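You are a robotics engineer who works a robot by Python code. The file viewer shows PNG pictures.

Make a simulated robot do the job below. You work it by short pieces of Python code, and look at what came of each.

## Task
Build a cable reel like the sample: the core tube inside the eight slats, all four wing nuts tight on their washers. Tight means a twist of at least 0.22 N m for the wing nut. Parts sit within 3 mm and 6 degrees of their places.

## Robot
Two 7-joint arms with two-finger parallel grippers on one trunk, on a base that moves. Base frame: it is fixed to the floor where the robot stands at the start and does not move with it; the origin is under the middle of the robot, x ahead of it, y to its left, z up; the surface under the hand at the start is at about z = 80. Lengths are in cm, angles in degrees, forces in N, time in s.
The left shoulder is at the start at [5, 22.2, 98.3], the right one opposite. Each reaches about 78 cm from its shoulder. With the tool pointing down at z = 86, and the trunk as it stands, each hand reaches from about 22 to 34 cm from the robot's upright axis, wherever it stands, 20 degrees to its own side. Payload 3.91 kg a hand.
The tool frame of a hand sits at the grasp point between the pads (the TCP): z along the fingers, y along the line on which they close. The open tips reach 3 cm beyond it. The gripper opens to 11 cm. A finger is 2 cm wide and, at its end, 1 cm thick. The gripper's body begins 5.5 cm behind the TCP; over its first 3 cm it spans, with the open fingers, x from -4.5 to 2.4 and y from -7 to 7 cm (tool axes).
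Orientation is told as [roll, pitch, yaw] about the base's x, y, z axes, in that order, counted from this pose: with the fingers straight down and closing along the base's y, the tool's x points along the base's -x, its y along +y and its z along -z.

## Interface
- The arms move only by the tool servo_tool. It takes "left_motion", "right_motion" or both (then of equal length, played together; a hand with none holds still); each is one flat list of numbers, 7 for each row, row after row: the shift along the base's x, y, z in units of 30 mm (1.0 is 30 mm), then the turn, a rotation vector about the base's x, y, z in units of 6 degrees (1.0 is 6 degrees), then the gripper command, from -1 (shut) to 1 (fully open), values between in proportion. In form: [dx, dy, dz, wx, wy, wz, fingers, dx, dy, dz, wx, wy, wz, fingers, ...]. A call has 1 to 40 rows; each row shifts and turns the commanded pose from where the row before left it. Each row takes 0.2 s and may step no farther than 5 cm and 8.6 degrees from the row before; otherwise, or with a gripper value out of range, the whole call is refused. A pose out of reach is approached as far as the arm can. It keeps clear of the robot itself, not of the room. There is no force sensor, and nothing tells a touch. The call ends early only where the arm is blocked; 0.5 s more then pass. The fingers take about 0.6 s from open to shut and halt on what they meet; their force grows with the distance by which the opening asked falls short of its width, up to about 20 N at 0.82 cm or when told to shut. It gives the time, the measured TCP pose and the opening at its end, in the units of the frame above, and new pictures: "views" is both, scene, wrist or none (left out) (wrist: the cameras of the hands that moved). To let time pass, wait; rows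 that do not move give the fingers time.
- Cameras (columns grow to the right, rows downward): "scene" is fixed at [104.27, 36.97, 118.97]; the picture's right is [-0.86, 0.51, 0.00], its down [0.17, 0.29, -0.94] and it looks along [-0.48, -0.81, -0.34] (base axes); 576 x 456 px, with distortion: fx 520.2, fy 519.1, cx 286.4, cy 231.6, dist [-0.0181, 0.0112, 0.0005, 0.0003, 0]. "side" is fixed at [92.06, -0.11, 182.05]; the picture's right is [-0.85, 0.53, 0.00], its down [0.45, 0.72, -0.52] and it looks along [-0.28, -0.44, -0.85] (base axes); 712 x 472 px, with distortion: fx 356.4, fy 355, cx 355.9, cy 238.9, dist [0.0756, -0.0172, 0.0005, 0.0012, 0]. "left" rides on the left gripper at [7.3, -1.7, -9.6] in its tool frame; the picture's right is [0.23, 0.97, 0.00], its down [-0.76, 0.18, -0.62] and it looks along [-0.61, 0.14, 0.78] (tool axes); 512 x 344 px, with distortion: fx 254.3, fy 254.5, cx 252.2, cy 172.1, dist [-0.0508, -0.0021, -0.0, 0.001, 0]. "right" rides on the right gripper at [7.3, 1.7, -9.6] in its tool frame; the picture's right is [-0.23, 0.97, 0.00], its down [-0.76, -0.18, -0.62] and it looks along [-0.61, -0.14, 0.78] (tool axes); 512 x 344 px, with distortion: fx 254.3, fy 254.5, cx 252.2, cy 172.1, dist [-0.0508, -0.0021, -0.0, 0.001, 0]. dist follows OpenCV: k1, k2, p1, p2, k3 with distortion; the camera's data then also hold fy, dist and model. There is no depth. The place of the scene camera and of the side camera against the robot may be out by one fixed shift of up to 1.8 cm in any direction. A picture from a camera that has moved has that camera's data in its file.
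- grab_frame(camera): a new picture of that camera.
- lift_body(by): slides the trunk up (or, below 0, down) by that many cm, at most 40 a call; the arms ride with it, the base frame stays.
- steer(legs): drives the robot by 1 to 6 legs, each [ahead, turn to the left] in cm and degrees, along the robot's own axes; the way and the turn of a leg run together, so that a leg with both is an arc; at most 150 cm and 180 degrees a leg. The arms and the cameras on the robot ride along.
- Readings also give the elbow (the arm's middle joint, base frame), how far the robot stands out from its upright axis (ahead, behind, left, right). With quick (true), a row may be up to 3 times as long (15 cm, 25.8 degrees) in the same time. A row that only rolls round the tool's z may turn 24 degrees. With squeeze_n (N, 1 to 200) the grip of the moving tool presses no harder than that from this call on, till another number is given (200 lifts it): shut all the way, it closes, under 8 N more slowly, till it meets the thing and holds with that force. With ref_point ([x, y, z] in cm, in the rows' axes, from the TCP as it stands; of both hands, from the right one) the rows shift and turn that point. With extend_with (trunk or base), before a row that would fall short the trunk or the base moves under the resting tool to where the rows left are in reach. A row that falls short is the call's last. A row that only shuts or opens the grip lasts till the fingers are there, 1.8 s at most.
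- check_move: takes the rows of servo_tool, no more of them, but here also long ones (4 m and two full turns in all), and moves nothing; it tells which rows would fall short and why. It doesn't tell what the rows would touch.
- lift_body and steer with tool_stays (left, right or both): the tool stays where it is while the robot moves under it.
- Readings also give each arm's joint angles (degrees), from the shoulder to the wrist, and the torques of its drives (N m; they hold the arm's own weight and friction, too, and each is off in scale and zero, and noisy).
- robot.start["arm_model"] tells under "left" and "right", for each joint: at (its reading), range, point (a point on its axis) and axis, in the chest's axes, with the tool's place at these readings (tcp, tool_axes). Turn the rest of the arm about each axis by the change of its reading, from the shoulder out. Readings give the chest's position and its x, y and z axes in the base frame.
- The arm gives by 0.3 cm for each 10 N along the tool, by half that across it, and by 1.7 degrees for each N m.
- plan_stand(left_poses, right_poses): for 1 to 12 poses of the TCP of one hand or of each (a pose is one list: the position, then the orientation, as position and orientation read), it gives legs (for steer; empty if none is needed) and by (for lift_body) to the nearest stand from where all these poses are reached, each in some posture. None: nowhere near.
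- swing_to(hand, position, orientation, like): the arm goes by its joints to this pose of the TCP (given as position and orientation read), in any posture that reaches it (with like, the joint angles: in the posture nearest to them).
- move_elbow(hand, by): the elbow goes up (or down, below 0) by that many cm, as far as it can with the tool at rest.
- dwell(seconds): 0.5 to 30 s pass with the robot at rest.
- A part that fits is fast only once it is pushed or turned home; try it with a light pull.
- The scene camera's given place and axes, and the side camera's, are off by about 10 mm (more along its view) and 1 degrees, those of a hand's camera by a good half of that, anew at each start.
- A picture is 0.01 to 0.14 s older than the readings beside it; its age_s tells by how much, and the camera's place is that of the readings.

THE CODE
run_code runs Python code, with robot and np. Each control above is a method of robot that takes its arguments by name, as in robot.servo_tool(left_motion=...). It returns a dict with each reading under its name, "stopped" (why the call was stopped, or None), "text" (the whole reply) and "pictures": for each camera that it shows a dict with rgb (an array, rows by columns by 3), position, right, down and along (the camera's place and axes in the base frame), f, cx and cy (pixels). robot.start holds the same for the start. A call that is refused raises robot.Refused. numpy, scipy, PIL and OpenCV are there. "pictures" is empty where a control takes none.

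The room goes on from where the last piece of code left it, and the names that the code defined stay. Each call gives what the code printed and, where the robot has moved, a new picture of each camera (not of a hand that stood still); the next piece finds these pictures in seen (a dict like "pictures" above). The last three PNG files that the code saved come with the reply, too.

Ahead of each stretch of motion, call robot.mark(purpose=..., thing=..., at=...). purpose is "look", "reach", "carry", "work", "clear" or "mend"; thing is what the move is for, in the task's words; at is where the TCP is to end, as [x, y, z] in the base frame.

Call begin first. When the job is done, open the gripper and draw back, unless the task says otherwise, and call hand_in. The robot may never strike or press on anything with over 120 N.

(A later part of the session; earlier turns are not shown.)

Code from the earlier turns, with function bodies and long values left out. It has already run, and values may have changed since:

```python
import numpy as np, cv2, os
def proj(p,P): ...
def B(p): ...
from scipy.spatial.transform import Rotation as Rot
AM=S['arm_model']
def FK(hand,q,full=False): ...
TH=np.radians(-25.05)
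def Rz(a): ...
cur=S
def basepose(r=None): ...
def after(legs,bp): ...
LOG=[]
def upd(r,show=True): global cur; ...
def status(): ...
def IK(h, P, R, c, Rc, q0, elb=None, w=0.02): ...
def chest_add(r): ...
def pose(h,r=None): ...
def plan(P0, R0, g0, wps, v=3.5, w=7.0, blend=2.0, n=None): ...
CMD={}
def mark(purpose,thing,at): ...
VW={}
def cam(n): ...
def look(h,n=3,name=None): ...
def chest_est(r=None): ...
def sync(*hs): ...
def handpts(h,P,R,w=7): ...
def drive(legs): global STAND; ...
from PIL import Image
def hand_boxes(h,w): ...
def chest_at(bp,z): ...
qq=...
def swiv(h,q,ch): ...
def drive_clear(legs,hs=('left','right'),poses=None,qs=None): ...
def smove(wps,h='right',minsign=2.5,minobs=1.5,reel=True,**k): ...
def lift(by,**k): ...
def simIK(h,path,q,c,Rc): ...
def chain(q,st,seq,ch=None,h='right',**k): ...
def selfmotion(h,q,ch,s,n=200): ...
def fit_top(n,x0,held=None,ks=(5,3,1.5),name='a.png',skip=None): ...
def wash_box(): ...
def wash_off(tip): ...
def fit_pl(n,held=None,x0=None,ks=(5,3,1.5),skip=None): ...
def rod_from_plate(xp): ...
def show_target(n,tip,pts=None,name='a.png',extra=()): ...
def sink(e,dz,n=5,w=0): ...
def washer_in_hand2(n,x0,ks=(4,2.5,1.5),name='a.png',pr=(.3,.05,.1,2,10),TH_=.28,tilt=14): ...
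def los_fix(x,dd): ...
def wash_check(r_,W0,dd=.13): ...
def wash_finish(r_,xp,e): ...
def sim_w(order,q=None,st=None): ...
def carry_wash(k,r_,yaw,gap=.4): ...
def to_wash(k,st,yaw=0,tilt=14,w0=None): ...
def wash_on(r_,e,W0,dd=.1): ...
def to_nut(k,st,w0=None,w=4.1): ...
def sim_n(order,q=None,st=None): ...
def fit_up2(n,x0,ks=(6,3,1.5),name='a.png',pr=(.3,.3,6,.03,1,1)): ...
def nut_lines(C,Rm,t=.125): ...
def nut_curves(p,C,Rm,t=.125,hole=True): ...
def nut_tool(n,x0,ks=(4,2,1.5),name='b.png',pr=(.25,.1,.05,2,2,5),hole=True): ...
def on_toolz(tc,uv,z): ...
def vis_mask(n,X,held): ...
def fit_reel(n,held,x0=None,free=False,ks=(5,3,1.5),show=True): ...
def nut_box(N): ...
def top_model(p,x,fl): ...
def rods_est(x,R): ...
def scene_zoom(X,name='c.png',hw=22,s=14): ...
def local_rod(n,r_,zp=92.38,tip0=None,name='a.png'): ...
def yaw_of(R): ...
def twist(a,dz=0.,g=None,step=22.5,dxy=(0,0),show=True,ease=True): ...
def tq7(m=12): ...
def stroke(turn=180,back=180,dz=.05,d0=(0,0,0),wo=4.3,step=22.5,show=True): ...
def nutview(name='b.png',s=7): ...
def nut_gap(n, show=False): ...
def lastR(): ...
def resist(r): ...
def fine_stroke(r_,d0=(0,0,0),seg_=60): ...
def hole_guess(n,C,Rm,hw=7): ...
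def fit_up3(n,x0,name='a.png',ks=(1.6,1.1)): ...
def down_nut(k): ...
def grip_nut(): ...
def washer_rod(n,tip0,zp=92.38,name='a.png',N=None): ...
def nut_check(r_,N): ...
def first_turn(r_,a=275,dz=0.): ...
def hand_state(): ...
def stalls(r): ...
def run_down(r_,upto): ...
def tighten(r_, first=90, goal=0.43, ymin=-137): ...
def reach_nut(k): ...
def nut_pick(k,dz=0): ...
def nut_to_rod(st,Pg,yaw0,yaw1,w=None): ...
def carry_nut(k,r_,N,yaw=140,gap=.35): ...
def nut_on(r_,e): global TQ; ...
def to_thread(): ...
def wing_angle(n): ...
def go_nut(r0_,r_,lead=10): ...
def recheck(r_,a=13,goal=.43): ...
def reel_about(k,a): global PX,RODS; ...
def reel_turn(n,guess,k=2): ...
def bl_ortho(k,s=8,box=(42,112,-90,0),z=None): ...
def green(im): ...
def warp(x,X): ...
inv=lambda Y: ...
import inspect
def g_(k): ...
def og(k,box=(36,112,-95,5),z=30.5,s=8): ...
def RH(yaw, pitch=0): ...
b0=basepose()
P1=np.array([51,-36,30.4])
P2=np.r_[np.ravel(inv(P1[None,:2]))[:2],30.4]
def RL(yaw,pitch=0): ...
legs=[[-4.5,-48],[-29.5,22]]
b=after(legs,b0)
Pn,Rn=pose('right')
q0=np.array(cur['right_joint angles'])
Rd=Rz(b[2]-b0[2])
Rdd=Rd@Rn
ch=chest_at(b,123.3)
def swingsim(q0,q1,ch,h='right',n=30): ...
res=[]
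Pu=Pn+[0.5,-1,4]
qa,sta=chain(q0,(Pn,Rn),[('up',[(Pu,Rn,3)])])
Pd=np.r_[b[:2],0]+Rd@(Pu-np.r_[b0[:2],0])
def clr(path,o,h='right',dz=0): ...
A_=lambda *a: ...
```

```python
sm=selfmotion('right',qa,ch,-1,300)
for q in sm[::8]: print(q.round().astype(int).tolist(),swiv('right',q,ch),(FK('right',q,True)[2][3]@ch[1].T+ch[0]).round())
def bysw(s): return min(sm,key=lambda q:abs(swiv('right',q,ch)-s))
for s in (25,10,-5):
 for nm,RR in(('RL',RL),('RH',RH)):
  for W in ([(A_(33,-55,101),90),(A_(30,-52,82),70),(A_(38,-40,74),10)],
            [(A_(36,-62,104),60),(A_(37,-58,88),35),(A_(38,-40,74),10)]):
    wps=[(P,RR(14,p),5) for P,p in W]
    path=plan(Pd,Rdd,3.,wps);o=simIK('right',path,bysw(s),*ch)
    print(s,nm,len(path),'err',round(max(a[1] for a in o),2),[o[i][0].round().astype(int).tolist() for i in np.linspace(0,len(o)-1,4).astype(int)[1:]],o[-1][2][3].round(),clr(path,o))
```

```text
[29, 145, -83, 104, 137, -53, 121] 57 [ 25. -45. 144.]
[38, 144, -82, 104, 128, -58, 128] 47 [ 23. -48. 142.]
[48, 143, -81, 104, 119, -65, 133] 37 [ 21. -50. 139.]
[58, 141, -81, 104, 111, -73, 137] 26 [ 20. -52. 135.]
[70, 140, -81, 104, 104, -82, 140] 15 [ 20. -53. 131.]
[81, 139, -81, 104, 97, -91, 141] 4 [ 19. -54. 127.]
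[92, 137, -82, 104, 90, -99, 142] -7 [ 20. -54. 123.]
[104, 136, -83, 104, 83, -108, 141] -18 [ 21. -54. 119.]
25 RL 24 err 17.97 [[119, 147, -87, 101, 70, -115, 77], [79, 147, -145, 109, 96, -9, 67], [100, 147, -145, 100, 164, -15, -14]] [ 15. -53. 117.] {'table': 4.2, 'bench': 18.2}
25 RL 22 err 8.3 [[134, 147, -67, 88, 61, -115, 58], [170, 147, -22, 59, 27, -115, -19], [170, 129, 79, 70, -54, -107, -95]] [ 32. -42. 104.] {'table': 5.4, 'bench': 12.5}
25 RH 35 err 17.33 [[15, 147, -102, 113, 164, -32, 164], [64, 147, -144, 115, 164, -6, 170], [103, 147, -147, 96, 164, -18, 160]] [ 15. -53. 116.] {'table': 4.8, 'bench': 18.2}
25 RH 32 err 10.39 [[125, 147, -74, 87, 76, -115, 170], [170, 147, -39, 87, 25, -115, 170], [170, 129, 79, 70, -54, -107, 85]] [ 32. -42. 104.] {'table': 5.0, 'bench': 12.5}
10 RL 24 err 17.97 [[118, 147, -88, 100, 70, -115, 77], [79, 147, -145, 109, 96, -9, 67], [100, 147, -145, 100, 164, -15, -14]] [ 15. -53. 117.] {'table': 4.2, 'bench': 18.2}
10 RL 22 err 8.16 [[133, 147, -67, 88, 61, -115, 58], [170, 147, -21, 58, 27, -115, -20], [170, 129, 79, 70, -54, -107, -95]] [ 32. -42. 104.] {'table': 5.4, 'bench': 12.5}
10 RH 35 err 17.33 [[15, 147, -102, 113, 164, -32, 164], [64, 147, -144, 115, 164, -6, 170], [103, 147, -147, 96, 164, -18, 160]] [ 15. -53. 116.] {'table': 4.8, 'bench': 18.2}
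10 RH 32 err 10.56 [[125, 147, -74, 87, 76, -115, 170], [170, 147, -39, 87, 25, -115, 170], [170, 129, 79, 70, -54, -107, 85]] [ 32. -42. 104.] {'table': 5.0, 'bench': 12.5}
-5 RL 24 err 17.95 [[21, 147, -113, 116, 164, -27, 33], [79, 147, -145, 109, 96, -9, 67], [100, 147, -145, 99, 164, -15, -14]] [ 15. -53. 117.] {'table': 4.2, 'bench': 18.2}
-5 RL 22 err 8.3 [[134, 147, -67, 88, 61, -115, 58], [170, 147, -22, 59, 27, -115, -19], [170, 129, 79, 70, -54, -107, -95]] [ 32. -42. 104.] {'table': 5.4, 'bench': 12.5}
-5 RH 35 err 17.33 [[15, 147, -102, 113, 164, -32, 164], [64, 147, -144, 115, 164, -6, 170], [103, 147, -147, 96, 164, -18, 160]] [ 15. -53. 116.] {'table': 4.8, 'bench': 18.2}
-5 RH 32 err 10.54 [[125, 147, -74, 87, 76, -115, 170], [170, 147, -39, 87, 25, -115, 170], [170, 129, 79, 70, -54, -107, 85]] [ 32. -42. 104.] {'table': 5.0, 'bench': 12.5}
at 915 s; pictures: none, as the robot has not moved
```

```python
legs=[[-3,-49],[-25.5,0]];b=after(legs,b0);print(b)
drive_clear(legs,poses={'right':(Pu,Rn)},qs={'right':qa})
Rd=Rz(b[2]-b0[2]);Pd=np.r_[b[:2],0]+Rd@(Pu-np.r_[b0[:2],0]);Rdd=Rd@Rn;print(Pd,yaw_of(Rdd));ch=chest_at(b,123.3)
from scipy.optimize import minimize
rg=np.array(AM['right']['range'],float)
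def FKw(q,ch):
    p,r,pts,_=FK('right',np.array(q,float),True);return ch[0]+ch[1]@p,ch[1]@r,pts@ch[1].T+ch[0]
def devs(q1,n=12):
    Ps=np.array([FKw(qa+(q1-qa)*f,ch)[0] for f in np.linspace(0,1,n)]);d=Ps[-1]-Ps[0];t=np.clip((Ps-Ps[0])@d/(d@d),0,1)
    return np.linalg.norm(Ps-Ps[0]-t[:,None]*d,axis=1).max(),min(Ps[0,2],Ps[-1,2])-Ps[:,2].min(),np.linalg.norm(np.diff(Ps,axis=0),axis=1).sum()
for nm,RR in(('RL',RL),('RH',RH)):
  for Pt,pit,yw in [([38,-40,76],10,14),([36,-42,72],30,14),([32,-44,66],55,14),([26,-46,62],80,14),([32,-50,75],45,0)]:
    for elb in([0.3,-1,0],[0,-1,0],[-.4,-1,0]):
      for seed in([-10,40,-40,60,90,70,90 if nm=='RL' else -90],[-10,40,-40,60,-90,-70,-90 if nm=='RL' else 90]):
        q,e,pt=IK('right',np.array(Pt,float),RR(yw,pit),*ch,np.array(seed,float),elb=elb)
        d=devs(q)
        if e<.1 and d[0]<24: print(nm,Pt,pit,elb,q.round().astype(int).tolist(),np.round(d,1),pt[3].round())
```

```text
[ 0.31069559 -4.65657099 23.45      ]
left {'sign': 36.6, 'dbox': 99, 'sample': 99, 'wall': 63.8, 'arm': 42.2, 'reel': 75.1}
right {'sign': 11.1, 'dbox': 18.0, 'sample': 18.4, 'wall': 17.1, 'arm': 15.7, 'reel': 10.0}
axis u max 25.6 end [ 0.31 -4.66 23.45]
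[ 31.025283   -58.55220358 108.5390751 ] -152.33439531746757
RL [38, -40, 76] 10 [0.3, -1, 0] [-13, 62, -75, 73, 94, 81, 79] [16.3  0.  54.1] [ 21. -48. 108.]
RL [38, -40, 76] 10 [0.3, -1, 0] [-13, 62, -75, 73, -86, -81, -101] [20.8  0.  68.9] [ 21. -48. 108.]
RL [38, -40, 76] 10 [0, -1, 0] [-32, 57, -44, 73, 79, 70, 80] [16.7  0.  56.6] [ 16. -48. 108.]
RL [38, -40, 76] 10 [0, -1, 0] [-32, 57, -44, 73, -101, -70, -100] [21.3  0.  65.8] [ 16. -48. 108.]
RL [38, -40, 76] 10 [-0.4, -1, 0] [-43, 45, -17, 73, 58, 57, 86] [17.2  0.  61.2] [ 10. -47. 106.]
RL [38, -40, 76] 10 [-0.4, -1, 0] [-43, 45, -17, 73, -122, -57, -94] [22.2  0.  65.8] [ 10. -47. 106.]
RL [36, -42, 72] 30 [0.3, -1, 0] [-17, 67, -73, 78, 98, 62, 79] [13.9  0.  52. ] [ 21. -49. 110.]
RL [36, -42, 72] 30 [0.3, -1, 0] [-17, 67, -73, 78, -82, -62, -101] [19.9  0.  66.3] [ 21. -49. 110.]
RL [36, -42, 72] 30 [0, -1, 0] [-38, 60, -38, 78, 84, 50, 78] [14.7  0.  54.8] [ 16. -50. 110.]
RL [36, -42, 72] 30 [0, -1, 0] [-38, 60, -38, 78, -96, -50, -102] [20.1  0.  64.1] [ 16. -50. 110.]
RL [36, -42, 72] 30 [-0.4, -1, 0] [-48, 47, -12, 78, 61, 36, 85] [15.6  0.  59.8] [  9. -48. 108.]
RL [36, -42, 72] 30 [-0.4, -1, 0] [-47, 50, -17, 78, -113, -39, -97] [20.9  0.  65.5] [ 11. -49. 109.]
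RL [32, -44, 66] 55 [0.3, -1, 0] [-16, 67, -72, 76, 104, 35, 76] [12.2  0.  53.3] [ 22. -49. 110.]
RL [32, -44, 66] 55 [0.3, -1, 0] [-16, 67, -72, 76, -76, -35, -104] [19.1  0.  66.1] [ 22. -49. 110.]
RL [32, -44, 66] 55 [0, -1, 0] [-37, 60, -38, 76, 92, 24, 72] [13.7  0.  56.2] [ 16. -50. 110.]
RL [32, -44, 66] 55 [0, -1, 0] [-37, 60, -38, 76, -88, -24, -108] [20.   0.  66.8] [ 16. -50. 110.]
RL [32, -44, 66] 55 [-0.4, -1, 0] [-47, 47, -11, 76, 64, 9, 83] [15.8  0.  61.3] [ 10. -48. 108.]
RL [32, -44, 66] 55 [-0.4, -1, 0] [-47, 48, -12, 76, -113, -10, -99] [23.   0.  73.1] [ 10. -48. 108.]
RL [26, -46, 62] 80 [0.3, -1, 0] [-13, 66, -73, 73, 131, 10, 51] [11.1  0.  55. ] [ 22. -48. 110.]
RL [26, -46, 62] 80 [0.3, -1, 0] [-13, 66, -73, 72, -49, -10, -129] [18.   0.  65.5] [ 22. -48. 110.]
RL [26, -46, 62] 80 [0, -1, 0] [-26, 63, -52, 73, 164, 6, 9] [14.3  0.  59. ] [ 19. -49. 109.]
RL [26, -46, 62] 80 [0, -1, 0] [-26, 63, -52, 72, -15, -6, -172] [16.9  0.  62.9] [ 19. -49. 109.]
RL [26, -46, 62] 80 [-0.4, -1, 0] [-26, 63, -52, 73, 164, 6, 9] [14.3  0.  59. ] [ 19. -49. 109.]
RL [26, -46, 62] 80 [-0.4, -1, 0] [-26, 63, -52, 72, -15, -6, -172] [16.9  0.  62.9] [ 19. -49. 109.]
RL [32, -50, 75] 45 [0.3, -1, 0] [-42, 79, -52, 90, 111, 52, 82] [12.1  0.  45.7] [ 22. -51. 117.]
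RL [32, -50, 75] 45 [0.3, -1, 0] [-42, 79, -52, 90, -69, -52, -98] [16.4  0.  54.2] [ 22. -51. 117.]
RL [32, -50, 75] 45 [0, -1, 0] [-66, 70, -18, 90, 104, 42, 78] [14.1  0.6 52.8] [ 16. -52. 117.]
RL [32, -50, 75] 45 [0, -1, 0] [-66, 70, -18, 90, -76, -42, -102] [16.1  0.  53.1] [ 16. -52. 117.]
RL [32, -50, 75] 45 [-0.4, -1, 0] [-66, 70, -18, 90, 104, 42, 78] [14.1  0.6 52.8] [ 16. -52. 117.]
RL [32, -50, 75] 45 [-0.4, -1, 0] [-66, 70, -18, 90, -77, -42, -102] [16.1  0.  53.1] [ 16. -52. 117.]
RH [38, -40, 76] 10 [0.3, -1, 0] [-13, 62, -75, 73, 94, 81, -101] [16.3  0.  54.1] [ 21. -48. 108.]
RH [38, -40, 76] 10 [0.3, -1, 0] [-13, 62, -75, 73, -86, -81, 79] [20.8  0.  68.9] [ 21. -48. 108.]
RH [38, -40, 76] 10 [0, -1, 0] [-32, 57, -44, 73, 79, 70, -100] [16.7  0.  56.6] [ 16. -48. 108.]
RH [38, -40, 76] 10 [0, -1, 0] [-32, 57, -44, 73, -101, -70, 80] [21.3  0.  65.9] [ 16. -48. 108.]
RH [38, -40, 76] 10 [-0.4, -1, 0] [-43, 45, -17, 73, 59, 57, -94] [17.2  0.  61.1] [ 10. -47. 106.]
RH [38, -40, 76] 10 [-0.4, -1, 0] [-42, 47, -21, 73, -118, -59, 84] [22.   0.  65.5] [ 11. -48. 107.]
RH [36, -42, 72] 30 [0.3, -1, 0] [-17, 67, -73, 78, 98, 62, -101] [13.9  0.  52.1] [ 21. -49. 110.]
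RH [36, -42, 72] 30 [0.3, -1, 0] [-17, 67, -73, 78, -82, -62, 79] [19.9  0.  66.4] [ 21. -49. 110.]
RH [36, -42, 72] 30 [0, -1, 0] [-38, 60, -38, 78, 84, 50, -102] [14.7  0.  54.8] [ 16. -50. 110.]
RH [36, -42, 72] 30 [0, -1, 0] [-38, 60, -38, 78, -96, -50, 79] [20.2  0.  64.2] [ 16. -50. 110.]
RH [36, -42, 72] 30 [-0.4, -1, 0] [-49, 47, -11, 78, 60, 35, -95] [15.7  0.  60.1] [  9. -48. 108.]
RH [36, -42, 72] 30 [-0.4, -1, 0] [-47, 50, -17, 78, -113, -39, 83] [20.9  0.  65.4] [ 11. -49. 109.]
RH [32, -44, 66] 55 [0.3, -1, 0] [-16, 67, -72, 76, 104, 35, -104] [12.2  0.  53.3] [ 22. -49. 110.]
RH [32, -44, 66] 55 [0.3, -1, 0] [-16, 67, -72, 76, -76, -35, 76] [19.1  0.  66.2] [ 22. -49. 110.]
RH [32, -44, 66] 55 [0, -1, 0] [-37, 60, -38, 76, 92, 24, -108] [13.8  0.  56.2] [ 16. -50. 110.]
RH [32, -44, 66] 55 [0, -1, 0] [-37, 60, -38, 76, -88, -24, 72] [20.   0.  66.8] [ 16. -50. 110.]
RH [32, -44, 66] 55 [-0.4, -1, 0] [-47, 47, -11, 76, 64, 9, -97] [15.8  0.  61.3] [ 10. -48. 108.]
RH [32, -44, 66] 55 [-0.4, -1, 0] [-46, 49, -14, 76, -110, -11, 79] [22.6  0.  72.3] [ 11. -49. 108.]
RH [26, -46, 62] 80 [0.3, -1, 0] [-13, 66, -73, 72, 131, 10, -129] [11.1  0.  55. ] [ 22. -48. 110.]
RH [26, -46, 62] 80 [0.3, -1, 0] [-13, 66, -73, 72, -49, -10, 51] [18.   0.  65.6] [ 22. -48. 110.]
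RH [26, -46, 62] 80 [0, -1, 0] [-26, 63, -52, 72, 164, 6, -171] [14.3  0.  59. ] [ 19. -49. 109.]
RH [26, -46, 62] 80 [0, -1, 0] [-33, 60, -40, 72, 21, -6, -35] [15.4  0.  60.5] [ 17. -49. 109.]
RH [26, -46, 62] 80 [-0.4, -1, 0] [-26, 63, -52, 72, 164, 6, -171] [14.3  0.  59. ] [ 19. -49. 109.]
RH [26, -46, 62] 80 [-0.4, -1, 0] [-43, 48, -13, 72, 58, -16, -91] [16.5  0.  63.1] [ 11. -48. 107.]
RH [32, -50, 75] 45 [0.3, -1, 0] [-42, 79, -52, 90, 111, 52, -98] [12.1  0.  45.7] [ 22. -51. 117.]
RH [32, -50, 75] 45 [0.3, -1, 0] [-42, 79, -52, 90, -69, -52, 82] [16.4  0.  54.3] [ 22. -51. 117.]
RH [32, -50, 75] 45 [0, -1, 0] [-66, 70, -18, 90, 104, 42, -102] [14.2  0.6 52.8] [ 16. -52. 117.]
RH [32, -50, 75] 45 [0, -1, 0] [-66, 70, -18, 90, -77, -42, 78] [16.1  0.  53.1] [ 16. -52. 117.]
RH [32, -50, 75] 45 [-0.4, -1, 0] [-66, 70, -18, 90, 104, 42, -102] [14.2  0.6 52.8] [ 16. -52. 117.]
RH [32, -50, 75] 45 [-0.4, -1, 0] [-66, 70, -18, 90, -77, -42, 78] [16.1  0.  53.1] [ 16. -52. 117.]
at 915 s; pictures: none, as the robot has not moved
```

```python
AL=FK('left',np.array(cur['left_joint angles']),True);chb=chest_at(b,78.3);ptsL=AL[2]@chb[1].T+chb[0];tL=chb[0]+chb[1]@AL[0];print(ptsL.round(),tL.round())
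def vis(k,X):
    p=cam(k);X=np.atleast_2d(X);d=(X-p['position'])@p['along'];uv=proj(p,X);H,W_=p['rgb'].shape[:2]
    ang=d/np.linalg.norm(X-p['position'],axis=1)
    lim=215 if k[0] in 'LR' else H
    return (ang>.55)&(uv[:,0]>0)&(uv[:,0]<W_)&(uv[:,1]>0)&(uv[:,1]<lim)
for nm,X in(('elbow',ptsL[3]),('wrist',ptsL[5]),('tcp',tL)):
    for z in (X[2]-7,0):
        ks=[k for k in VW if vis(k,np.r_[X[:2],z])[0]];print(nm,round(z),len(ks),[k for k in ks if k[0] in 'LR'][:20],[k for k in ks if k[0] not in 'LR'][:3])
```

```text
[[ -1.  12.  78.]
 [ -4.  18.  78.]
 [-10.  23.  75.]
 [-24.  37.  68.]
 [-16.  42.  68.]
 [  2.  48.  68.]
 [  8.  48.  68.]] [21. 48. 68.]
elbow 61 0 [] []
elbow 0 93 ['R22', 'R40', 'R41', 'R49', 'R50', 'R60', 'R61', 'R62', 'R63', 'R87', 'R88', 'R90', 'R91', 'R95', 'R96', 'R105', 'R106', 'R107', 'R114', 'R115'] ['sd', 'sd13', 'sd20']
wrist 61 31 ['R90', 'R91', 'R95', 'R96'] ['sd', 'sd13', 'sd20']
wrist 0 110 ['L4', 'L11', 'R22', 'R40', 'R41', 'R49', 'R50', 'R53', 'R54', 'R55', 'R60', 'R61', 'R62', 'R63', 'R64', 'R87', 'R88', 'R90', 'R91', 'R92'] ['sd', 'sd13', 'sd20']
tcp 61 33 ['L0', 'R22', 'R90', 'R91', 'R95', 'R96'] ['sd', 'sd13', 'sd20']
tcp 0 114 ['L4', 'L0', 'L11', 'L12', 'L15', 'L16', 'R22', 'R40', 'R41', 'R49', 'R50', 'R53', 'R54', 'R55', 'R60', 'R61', 'R62', 'R63', 'R64', 'R87'] ['sd', 'sd13', 'sd20']
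at 915 s; pictures: none, as the robot has not moved
```

```python
def dr(k,sc=1.):
    im=cv2.resize(g_(k),None,fx=sc,fy=sc,interpolation=cv2.INTER_CUBIC);p=cam(k)
    for X in (ptsL[3],ptsL[5],tL):
        uv=proj(p,np.array([np.r_[X[:2],z] for z in np.linspace(0,60,7)]))*sc
        for i,q_ in enumerate(uv):
            if np.abs(q_).max()<3000: cv2.circle(im,tuple(int(v) for v in q_),5 if i==0 else 2,(255,0,0),-1)
    return im
sds=[k for k in VW if k.startswith('sd')];print(sds)
Image.fromarray(np.hstack([dr('sd',1.2),dr(sds[-1],1.2)])).save('a.png')
Image.fromarray(np.vstack([np.hstack([dr(k) for k in ('R22','R90','R95')]),np.hstack([dr(k) for k in ('L4','L0','L11')])])).save('b.png')
```

```text
['sd', 'sd13', 'sd20', 'sd38', 'sd104', 'sd108', 'sd119', 'sd124', 'sd133', 'sd144', 'sd176', 'sd178', 'sd181', 'sd184', 'sd195', 'sd199', 'sd203', 'sd206', 'sd208', 'sd211', 'sd215', 'sd218', 'sd237', 'sd362', 'sd366', 'sd367', 'sd369']
at 915 s; pictures: a.png, b.png
```

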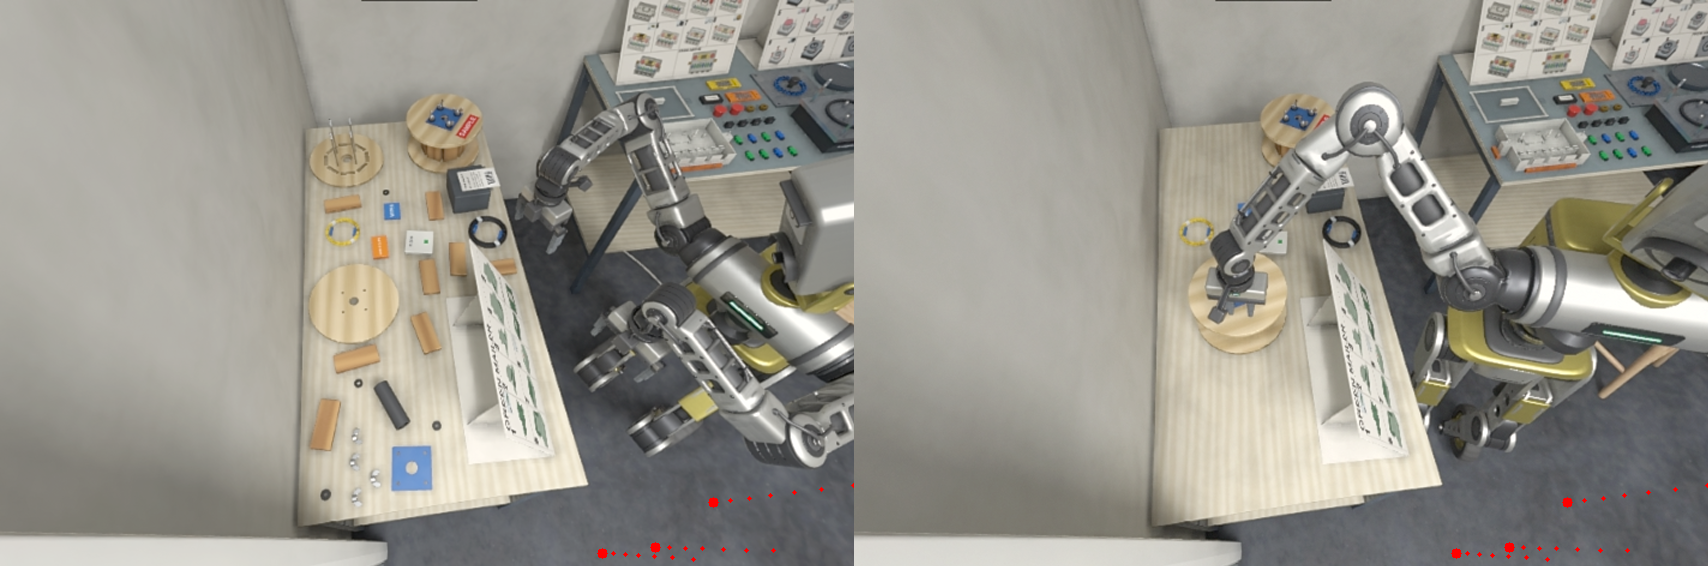

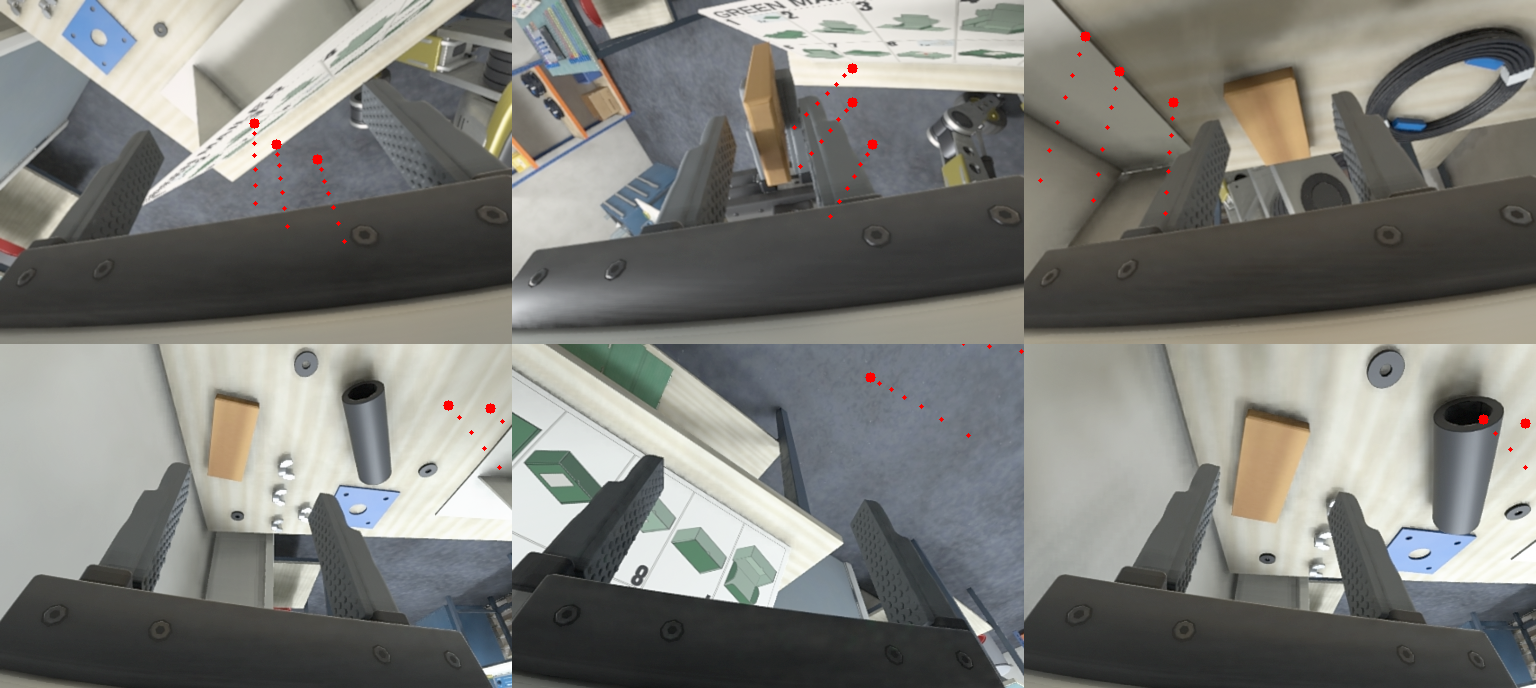

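```python
mark('clear','cable reel',Pu)
smove([(Pu,Rn,4.)])
mark('mend','green cardboard blank',Pd)
r=drive(legs);status()
```

```text
guard 4 rows; arm-sign 17.1 err 0.01 {'sign': 13.1, 'wall': 16.5, 'reel': 8.41} zmin 102.1 q [27, 145, -83, 104, 139, -52, 121] sw 58 q6min 46.0
  r at [ 86.62  -4.57 108.56] err [ 0.14 -0.04  0.02] [ 0.1 -0.  -0. ] w 4.03 q [27.7, 144.7, -83.0, 103.5, 138.4, -52.1, 120.5] el [ 63.7 -10.1 143.6]
  t 916.1 rows 4 chest z 123.32
base [ 0.45 -4.08 22.95] t 920.4 None
t 920.4 base [ 0.45 -4.08 22.95] chest z 123.23 [-47.4, 0.8] out [43.3, 29.3, 54.4, 67.2]
  l [ 21.7   48.14 112.98] z [ 1.    -0.017 -0.003] y [ 0.003 -0.     1.   ] w 5.0 q [-52.2, 57.0, 47.1, 119.7, -26.0, 20.0, 4.5] el [-23.9  37.3 112.8] fk- [ 0.14  0.02 -0.03]
  r [ 30.63 -58.4  108.4 ] z [ 0.005 -0.009 -1.   ] y [ 0.461 -0.887  0.01 ] w 4.03 q [27.7, 144.7, -83.1, 103.6, 138.3, -52.1, 120.5] el [ 11.3 -44.4 143.9] fk- [ 0.06 -0.04  0.08]
at 920 s; pictures: scene, right, left, side
```

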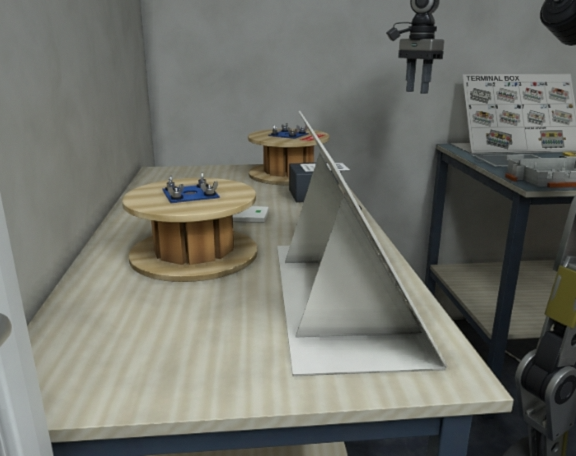

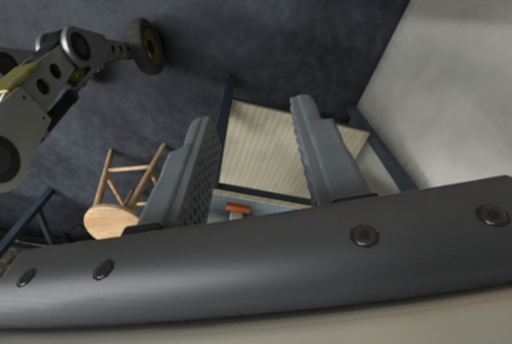

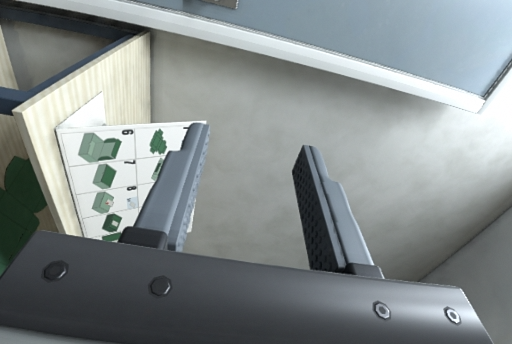

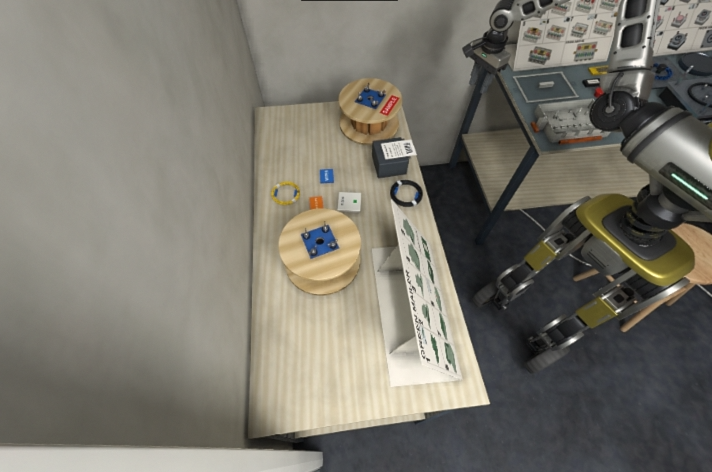

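```python
ch=chest_est();b=basepose();qa=np.array(cur['right_joint angles'])
def swingclr(q0,q1,ch):
    path=[];o=[]
    for f in np.linspace(0,1,30):
        P,R,pt=FKw(q0+(q1-q0)*f,ch);path.append((P,R,4.));o.append((None,0,pt))
    return clr(path,o),np.array([p[0] for p in path])[::5].round()
for Pt,pit in(([35,-41,80],25),([34,-41,78],30)):
  for elb in([0.2,-1,0],[0,-1,0]):
    q,e,pt=IK('right',A_(*Pt),RL(14,pit),*ch,A_(-25,65,-60,85,92,62,79),elb=elb)
    print(Pt,q.round().astype(int).tolist(),round(e,2),np.round(devs(q),1),pt[3].round(),swingclr(qa,q,ch)[0])
    for dz in (44,):
        c2=(ch[0]-[0,0,dz],ch[1]);st=(A_(*Pt)-[0,0,dz],RL(14,pit))
        for nm,wps in(('in',[(A_(43,-38,30.4),RL(14),5),(P1,RL(14),5)]),('pull',[(P2,RL(0),5)])):
            path=plan(*st,4.,wps);o=simIK('right',path,q if nm=='in' else qq,*c2);qq=o[-1][0];st=path[-1][:2]
            print('    ',nm,round(max(a[1] for a in o),2),qq.round().astype(int).tolist(),o[-1][2][3].round(),clr(path,o))
print(swingclr(qa,q,ch)[1])
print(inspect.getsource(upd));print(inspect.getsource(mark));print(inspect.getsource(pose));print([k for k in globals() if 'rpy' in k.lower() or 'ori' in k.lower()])
```

```text
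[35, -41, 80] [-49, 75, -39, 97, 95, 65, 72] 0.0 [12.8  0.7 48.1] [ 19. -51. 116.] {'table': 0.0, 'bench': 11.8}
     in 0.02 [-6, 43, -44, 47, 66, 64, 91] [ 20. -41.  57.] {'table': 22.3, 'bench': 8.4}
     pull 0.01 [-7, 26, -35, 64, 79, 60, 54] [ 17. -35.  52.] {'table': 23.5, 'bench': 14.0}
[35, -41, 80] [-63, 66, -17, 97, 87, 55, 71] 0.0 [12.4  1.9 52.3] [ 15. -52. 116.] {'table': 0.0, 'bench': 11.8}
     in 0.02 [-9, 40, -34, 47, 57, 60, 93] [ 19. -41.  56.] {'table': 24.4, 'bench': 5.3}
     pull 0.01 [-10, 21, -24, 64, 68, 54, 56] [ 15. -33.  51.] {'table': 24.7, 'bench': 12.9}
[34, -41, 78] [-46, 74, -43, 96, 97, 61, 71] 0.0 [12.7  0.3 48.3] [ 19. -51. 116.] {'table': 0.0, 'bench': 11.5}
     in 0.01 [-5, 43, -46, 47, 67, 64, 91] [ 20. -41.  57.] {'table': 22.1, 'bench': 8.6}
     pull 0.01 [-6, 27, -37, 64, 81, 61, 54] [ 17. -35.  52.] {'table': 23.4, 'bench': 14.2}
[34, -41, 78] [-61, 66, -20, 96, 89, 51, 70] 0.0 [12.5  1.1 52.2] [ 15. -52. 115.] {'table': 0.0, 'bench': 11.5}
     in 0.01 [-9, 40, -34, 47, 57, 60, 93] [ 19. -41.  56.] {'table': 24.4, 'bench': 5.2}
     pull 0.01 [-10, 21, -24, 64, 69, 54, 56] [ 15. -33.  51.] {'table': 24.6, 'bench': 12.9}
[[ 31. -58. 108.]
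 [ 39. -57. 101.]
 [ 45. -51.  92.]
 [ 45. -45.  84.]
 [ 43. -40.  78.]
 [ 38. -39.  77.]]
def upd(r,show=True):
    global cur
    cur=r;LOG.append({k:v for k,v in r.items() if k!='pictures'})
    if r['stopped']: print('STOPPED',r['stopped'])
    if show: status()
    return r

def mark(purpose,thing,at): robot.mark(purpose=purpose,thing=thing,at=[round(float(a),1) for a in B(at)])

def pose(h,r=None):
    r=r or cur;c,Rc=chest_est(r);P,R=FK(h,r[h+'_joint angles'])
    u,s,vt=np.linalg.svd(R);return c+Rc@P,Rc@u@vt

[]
at 920 s; pictures: none, as the robot has not moved
```

```python
out=[]
for Pt in ([24,-48,72],[26,-46,66],[22,-50,78],[28,-50,70],[24,-44,80],[30,-46,64],[20,-50,66]):
 for pit,yw in((40,14),(55,14),(70,14),(55,-15),(40,-30),(85,14)):
  for elb in([0.5,-1,0],[0.2,-1,0],[0,-1,0]):
    q,e,pt=IK('right',A_(*Pt),RL(yw,pit),*ch,A_(-25,65,-60,85,92,62,79),elb=elb)
    mg=np.min(np.minimum(q-rg[:,0],rg[:,1]-q))
    if e>.1 or mg<8 or q[1]>80 or abs(q[5])<15: continue
    c=swingclr(qa,q,ch)[0];d=devs(q)
    out.append((min(c.values()),Pt,pit,yw,q.round().astype(int).tolist(),np.round(d,1).tolist(),pt[3].round().tolist(),pt[5].round().tolist(),c))
out.sort(key=lambda r:-r[0])
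for o_ in out[:16]: print(o_[1:])
print(cur['right_orientation'] if 'right_orientation' in cur else [k for k in cur])
def rpy_of(R): return Rot.from_matrix(Rz(TH)@R@np.diag([-1,1,-1.]).T).as_euler('xyz',degrees=True)
print(rpy_of(pose('right')[1]),B(pose('right')[0]),cur.get('right_position'))
```

```text
([20, -50, 66], 85, 14, [1, 74, -103, 80, 115, 18, 77], [9.0, 0.0, 49.2], [24.0, -49.0, 113.0], [18.0, -50.0, 85.0], {'table': 5.4, 'bench': 10.8})
([24, -48, 72], 55, 14, [-5, 77, -105, 87, 107, 57, 81], [11.4, 0.0, 46.5], [24.0, -50.0, 115.0], [13.0, -51.0, 88.0], {'table': 5.3, 'bench': 6.1})
([20, -50, 66], 70, 14, [-8, 70, -100, 76, 106, 39, 85], [11.9, 0.0, 52.4], [22.0, -49.0, 111.0], [14.0, -52.0, 84.0], {'table': 4.5, 'bench': 6.1})
([26, -46, 66], 70, 14, [3, 72, -102, 82, 116, 31, 74], [9.6, 0.0, 49.7], [25.0, -48.0, 112.0], [20.0, -48.0, 84.0], {'table': 4.4, 'bench': 12.3})
([24, -44, 80], 40, -30, [0, 77, -105, 117, 145, 91, 78], [11.3, 0.3, 42.1], [24.0, -50.0, 115.0], [11.0, -37.0, 92.0], {'table': 4.4, 'bench': 12.2})
([22, -50, 78], 40, -30, [-7, 76, -104, 105, 141, 86, 89], [11.4, 0.0, 42.3], [23.0, -50.0, 115.0], [9.0, -43.0, 90.0], {'table': 4.2, 'bench': 6.1})
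([24, -48, 72], 55, -15, [-4, 76, -102, 97, 133, 60, 83], [9.8, 0.0, 44.8], [24.0, -50.0, 114.0], [13.0, -45.0, 88.0], {'table': 4.1, 'bench': 7.3})
([28, -50, 70], 55, 14, [-2, 75, -103, 78, 103, 50, 89], [11.6, 0.0, 47.6], [24.0, -49.0, 113.0], [17.0, -53.0, 86.0], {'table': 4.1, 'bench': 9.8})
([26, -46, 66], 55, 14, [-5, 66, -99, 75, 107, 50, 82], [12.8, 0.0, 53.4], [22.0, -48.0, 110.0], [15.0, -49.0, 82.0], {'table': 3.3, 'bench': 8.0})
([30, -46, 64], 70, 14, [6, 69, -99, 74, 112, 24, 79], [9.9, 0.0, 51.5], [25.0, -48.0, 111.0], [24.0, -48.0, 82.0], {'table': 3.1, 'bench': 16.3})
([28, -50, 70], 55, -15, [-4, 75, -96, 88, 132, 51, 85], [9.5, 0.0, 45.2], [24.0, -49.0, 114.0], [17.0, -47.0, 86.0], {'table': 2.6, 'bench': 10.2})
([20, -50, 66], 55, -15, [-12, 63, -98, 77, 128, 59, 91], [13.0, 0.0, 53.9], [20.0, -48.0, 108.0], [9.0, -47.0, 82.0], {'table': 2.5, 'bench': 2.6})
([24, -48, 72], 40, 14, [-14, 68, -99, 77, 103, 74, 85], [14.9, 0.0, 51.5], [21.0, -49.0, 111.0], [10.0, -52.0, 84.0], {'table': 3.5, 'bench': 2.3})
([28, -50, 70], 40, 14, [-10, 66, -99, 67, 101, 68, 93], [15.1, 0.0, 52.3], [21.0, -48.0, 110.0], [14.0, -54.0, 82.0], {'table': 2.3, 'bench': 6.3})
([30, -46, 64], 55, 14, [-1, 63, -98, 67, 105, 44, 87], [13.0, 0.0, 55.0], [23.0, -47.0, 108.0], [19.0, -49.0, 80.0], {'table': 2.2, 'bench': 11.9})
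([22, -50, 78], 40, 14, [-16, 77, -104, 87, 102, 81, 85], [13.9, 0.0, 45.7], [22.0, -50.0, 115.0], [8.0, -54.0, 90.0], {'table': 5.4, 'bench': 2.1})
[0.6, 0.0, -177.6]
[   0.49063682   -0.11333439 -153.01269875] [  2.99148437 -65.90745646 108.46785244] [3.02, -65.88, 108.4]
at 920 s; pictures: none, as the robot has not moved
```

```python
def rpy_of(R): return Rot.from_matrix(Rz(-25.05)@R@np.diag([-1,1,-1.]).T).as_euler('xyz',degrees=True)
print(rpy_of(pose('right')[1]))
bxs=hand_boxes('right',4.);CR=np.array([[bx[i,0],bx[j,1],bx[k,2]] for bx in bxs for i in(0,1) for j in(0,1) for k in(0,1)])
def fastclr(q0,q1,n=10):
    umax=-99;umin=99
    for f in np.linspace(0,1,n):
        P,R,pt=FKw(q0+(q1-q0)*f,ch);X=P+CR@R.T;umax=max(umax,X[:,0].max(),pt[3,0]+6.5);umin=min(umin,pt[5,0]-5,X[:,0].min())
    return 47.4-umax,min(umin,pt[3,0]-6.5)-1.1
def cost(q):
    a,b_=fastclr(qa,q);P,R,pt=FKw(q,ch);d=devs(q,8)
    mg=np.minimum(q-rg[:,0],rg[:,1]-q)
    return max(11-a,0)**2+max(11-b_,0)**2+max(q[1]-72,0)**2*.2+np.sum(np.maximum(15-mg,0)**2)*.2+max(d[0]-15,0)**2+max(d[1]-2,0)**2+.02*d[2]+.0005*np.degrees(np.linalg.norm(Rot.from_matrix(R@RL(14,40).T).as_rotvec()))**2+max(66-P[2],0)**2*.1+max(20-q[5],0)**2*.02
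best=[]
for s0 in ([1,74,-103,80,115,18,77],[-30,70,-60,90,120,30,70],[-5,70,-100,100,130,50,80]):
    s=minimize(cost,np.array(s0,float),method='Powell',options=dict(maxfev=1500));q=s.x;P,R,pt=FKw(q,ch)
    print(round(s.fun,2),q.round().astype(int).tolist(),np.round(fastclr(qa,q,30),1),np.round(devs(q),1),P.round(1),R[:,2].round(2),R[:,0].round(2),pt[3].round(),pt[5].round());best.append(q)
```

```text
[   0.49063682   -0.11333439 -177.62549378]
32.56 [-12, 57, -133, 18, 87, 19, 121] [ 5.6 10.7] [13.6  0.  53.9] [ 19.  -79.6  72. ] [ 0.05 -0.53 -0.85] [-0.62  0.65 -0.44] [ 18. -47. 106.] [ 18. -70.  88.]
35.86 [-4, 72, -79, 129, 119, 19, -84] [ 5.4 10.9] [12.4  2.2 61.8] [ 20.1 -11.4  83.5] [ 0.1   0.79 -0.61] [-0.32 -0.55 -0.77] [ 24. -49. 112.] [ 18. -26.  95.]
33.27 [14, 73, -109, 85, 67, 19, 15] [ 5.7 11. ] [12.5  0.  55.3] [ 23.3 -37.9  66.7] [ 0.05  0.39 -0.92] [-0.83 -0.5  -0.26] [ 26. -48. 113.] [ 22. -45.  84.]
at 920 s; pictures: none, as the robot has not moved
```

```python
OB=[([47.4,-100,70],[110,32,83]),([50,-62,80],[66,-42,93]),([50.5,-88,80],[76,-61,99]),([52,-17,80],[68,26,107]),([-100,-110,0],[1.1,-50.6,86])]
OB=np.array(OB,float)
def boxd(X): return np.linalg.norm(np.maximum(np.maximum(OB[:,0][:,None]-X[None],X[None]-OB[:,1][:,None]),0),axis=2).min(1)
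def fastclr(q0,q1,n=10):
    m=np.full(len(OB),99.)
    for f in np.linspace(0,1,n):
        P,R,pt=FKw(q0+(q1-q0)*f,ch);m=np.minimum(m,boxd(P+CR@R.T));m=np.minimum(m,boxd(np.linspace(pt[3],pt[5],5))-6)
    return m[:4].min(),m[4]
def cost(q):
    a,b_=fastclr(qa,q);P,R,pt=FKw(q,ch);d=devs(q,8)
    mg=np.minimum(q-rg[:,0],rg[:,1]-q)
    return max(9-a,0)**2+max(9-b_,0)**2+max(q[1]-74,0)**2*.2+np.sum(np.maximum(15-mg,0)**2)*.2+max(d[0]-15,0)**2+max(d[1]-2,0)**2+.02*d[2]+.001*np.degrees(np.linalg.norm(Rot.from_matrix(R@RL(14,40).T).as_rotvec()))**2+max(68-P[2],0)**2*.1+max(25-q[5],0)**2*.02+max(P[1]+42,0)**2*.05+max(-56-P[1],0)**2*.05
best=[]
for s0 in ([1,74,-103,80,115,18,77],[-30,70,-60,90,120,30,70],[-5,70,-100,100,130,50,80]):
    s=minimize(cost,np.array(s0,float),method='Powell',options=dict(maxfev=1500));q=s.x;P,R,pt=FKw(q,ch)
    print(round(s.fun,2),q.round().astype(int).tolist(),np.round(fastclr(qa,q,30),1),np.round(devs(q),1),P.round(1),R[:,2].round(2),R[:,0].round(2),pt[3].round(),pt[5].round());best.append(q)
```

```text
1.25 [0, 74, -104, 93, 114, 52, 70] [8.6 9.1] [10.8  0.  48.8] [ 25.2 -41.9  70.3] [ 0.53  0.16 -0.83] [-0.27  0.96  0.02] [ 24. -49. 113.] [ 15. -45.  86.]
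1.66 [-41, 74, -76, 119, 119, 85, 49] [8.7 8.9] [14.6  2.2 50.8] [ 15.5 -39.6  81. ] [ 0.65 -0.09 -0.75] [-0.05  0.99 -0.16] [ 19. -51. 115.] [  3. -38.  95.]
1.17 [10, 66, -118, 83, 115, 61, 77] [8.8 9. ] [12.   0.  52.1] [ 26.7 -41.8  67.8] [ 0.61  0.18 -0.77] [-0.26  0.97  0.02] [ 25. -47. 109.] [ 15. -45.  82.]
at 920 s; pictures: none, as the robot has not moved
```

```python
qs_=best[0];Ps_,Rs_,pt=FKw(qs_,ch);u_,s_,vt_=np.linalg.svd(Rs_);Rs_=u_@vt_
c2=(ch[0]-[0,0,45],ch[1]);st=(Ps_-[0,0,45],Rs_);qq=qs_
for nm,wps in(('look',[(A_(40,-39,38),RL(14,15),5)]),('in',[(A_(44,-37.8,30.4),RL(14),5),(P1,RL(14),5)]),('pull',[(P2,RL(0),5)])):
    path=plan(*st,4.,wps);o=simIK('right',path,qq,*c2);qq=o[-1][0];st=path[-1][:2]
    print('    ',nm,round(max(a[1] for a in o),2),qq.round().astype(int).tolist(),o[-1][2][3].round(),clr(path,o))
mark('mend','green cardboard blank',Ps_)
r=robot.swing_to(hand='right',position=[float(a) for a in B(Ps_)],orientation=[float(a) for a in rpy_of(Rs_)],like=[float(a) for a in qs_])
upd(r,False);chest_add(r);CMD.pop('right',None);sync('right');status();print(r['text'][:400])
```

```text
look 0.01 [5, 80, -96, 97, 104, 79, 73] [ 25. -49.  71.] {'table': 15.6, 'bench': 8.7}
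     in 0.02 [13, 51, -92, 52, 101, 78, 87] [ 26. -41.  59.] {'table': 15.6, 'bench': 16.1}
     pull 0.02 [16, 39, -84, 68, 115, 83, 55] [ 27. -36.  55.] {'table': 17.3, 'bench': 19.6}
t 924.0 base [ 0.41 -4.1  22.95] chest z 123.05 [-47.4, 0.8] out [43.4, 29.3, 54.5, 56.2]
  l [ 21.68  48.14 112.96] z [ 1.    -0.017 -0.003] y [ 0.003 -0.     1.   ] w 5.0 q [-52.4, 57.1, 47.4, 119.8, -26.0, 20.0, 4.6] el [-24.   37.4 113.2] fk- [ 0.1   0.05 -0.08]
  r [ 25.36 -41.96  70.37] z [ 0.534  0.161 -0.83 ] y [0.802 0.215 0.558] w 4.03 q [-2.3, 74.6, -100.6, 93.5, 113.5, 51.5, 69.3] el [ 23.9 -49.5 113.1] fk- [-0.06  0.01 -0.05]
clock: 924.0
left_position: [40.02, 34.43, 112.96]
left_orientation: [89.8, 0.0, -116.0]
left_width: 5.0
left_joint angles: [-52.4, 57.1, 47.4, 119.8, -26.0, 20.0, 4.6]
left_joint torques: [1.95, 5.33, 6.38, 2.22, 0.26, -0.11, -0.11]
left_elbow: [-5.91, 44.02, 113.23]
right_position: [5.21, -48.75, 70.37]
right_orientation: [33.9, 0.8, -99.5]
right_width: 4.03
right_joint angles: [-2.3, 74.6, -100
at 924 s; pictures: scene, right, side
```

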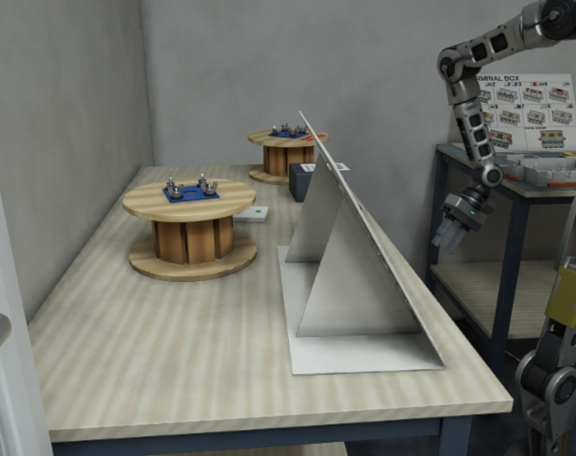

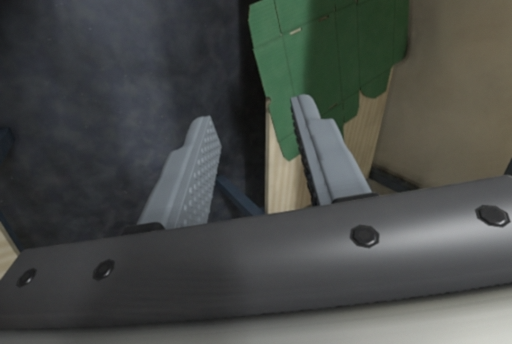

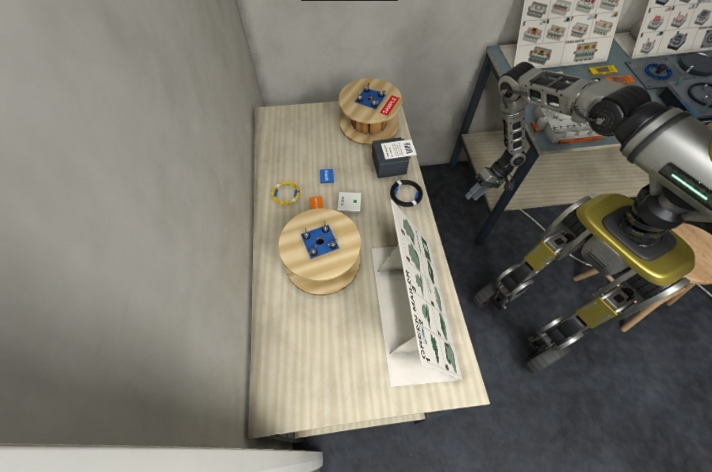

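```python
k1=look('right',1)
mark('mend','green cardboard blank',pose('right')[0]-[0,0,45])
lift(-22);status()
k2=look('right',1);print(k1,k2)
Image.fromarray(np.hstack([og(k1),og(k2)])).save('a.png')
```

```text
chest [-1.59, -4.17, 101.29] [  0.34  -4.48 101.34] [-25.4, 22.8]
t 927.4 base [ 0.41 -4.1  22.95] chest z 101.29 [-25.4, 22.8] out [43.4, 29.3, 54.4, 56.1]
  l [21.71 48.12 91.12] z [ 1.    -0.017 -0.003] y [ 0.003 -0.     1.   ] w 5.0 q [-52.2, 56.9, 47.1, 119.7, -26.2, 20.1, 4.6] el [-24.   37.4  90.9] fk- [ 0.01  0.08 -0.17]
  r [ 25.28 -41.93  48.41] z [ 0.534  0.161 -0.83 ] y [0.802 0.215 0.558] w 4.03 q [-2.3, 74.3, -100.6, 93.3, 113.6, 51.5, 69.3] el [ 24.1 -49.2  91.2] fk- [-0.06  0.06  0.01]
R370 R371
at 927 s; pictures: scene, right, left, side, a.png
```

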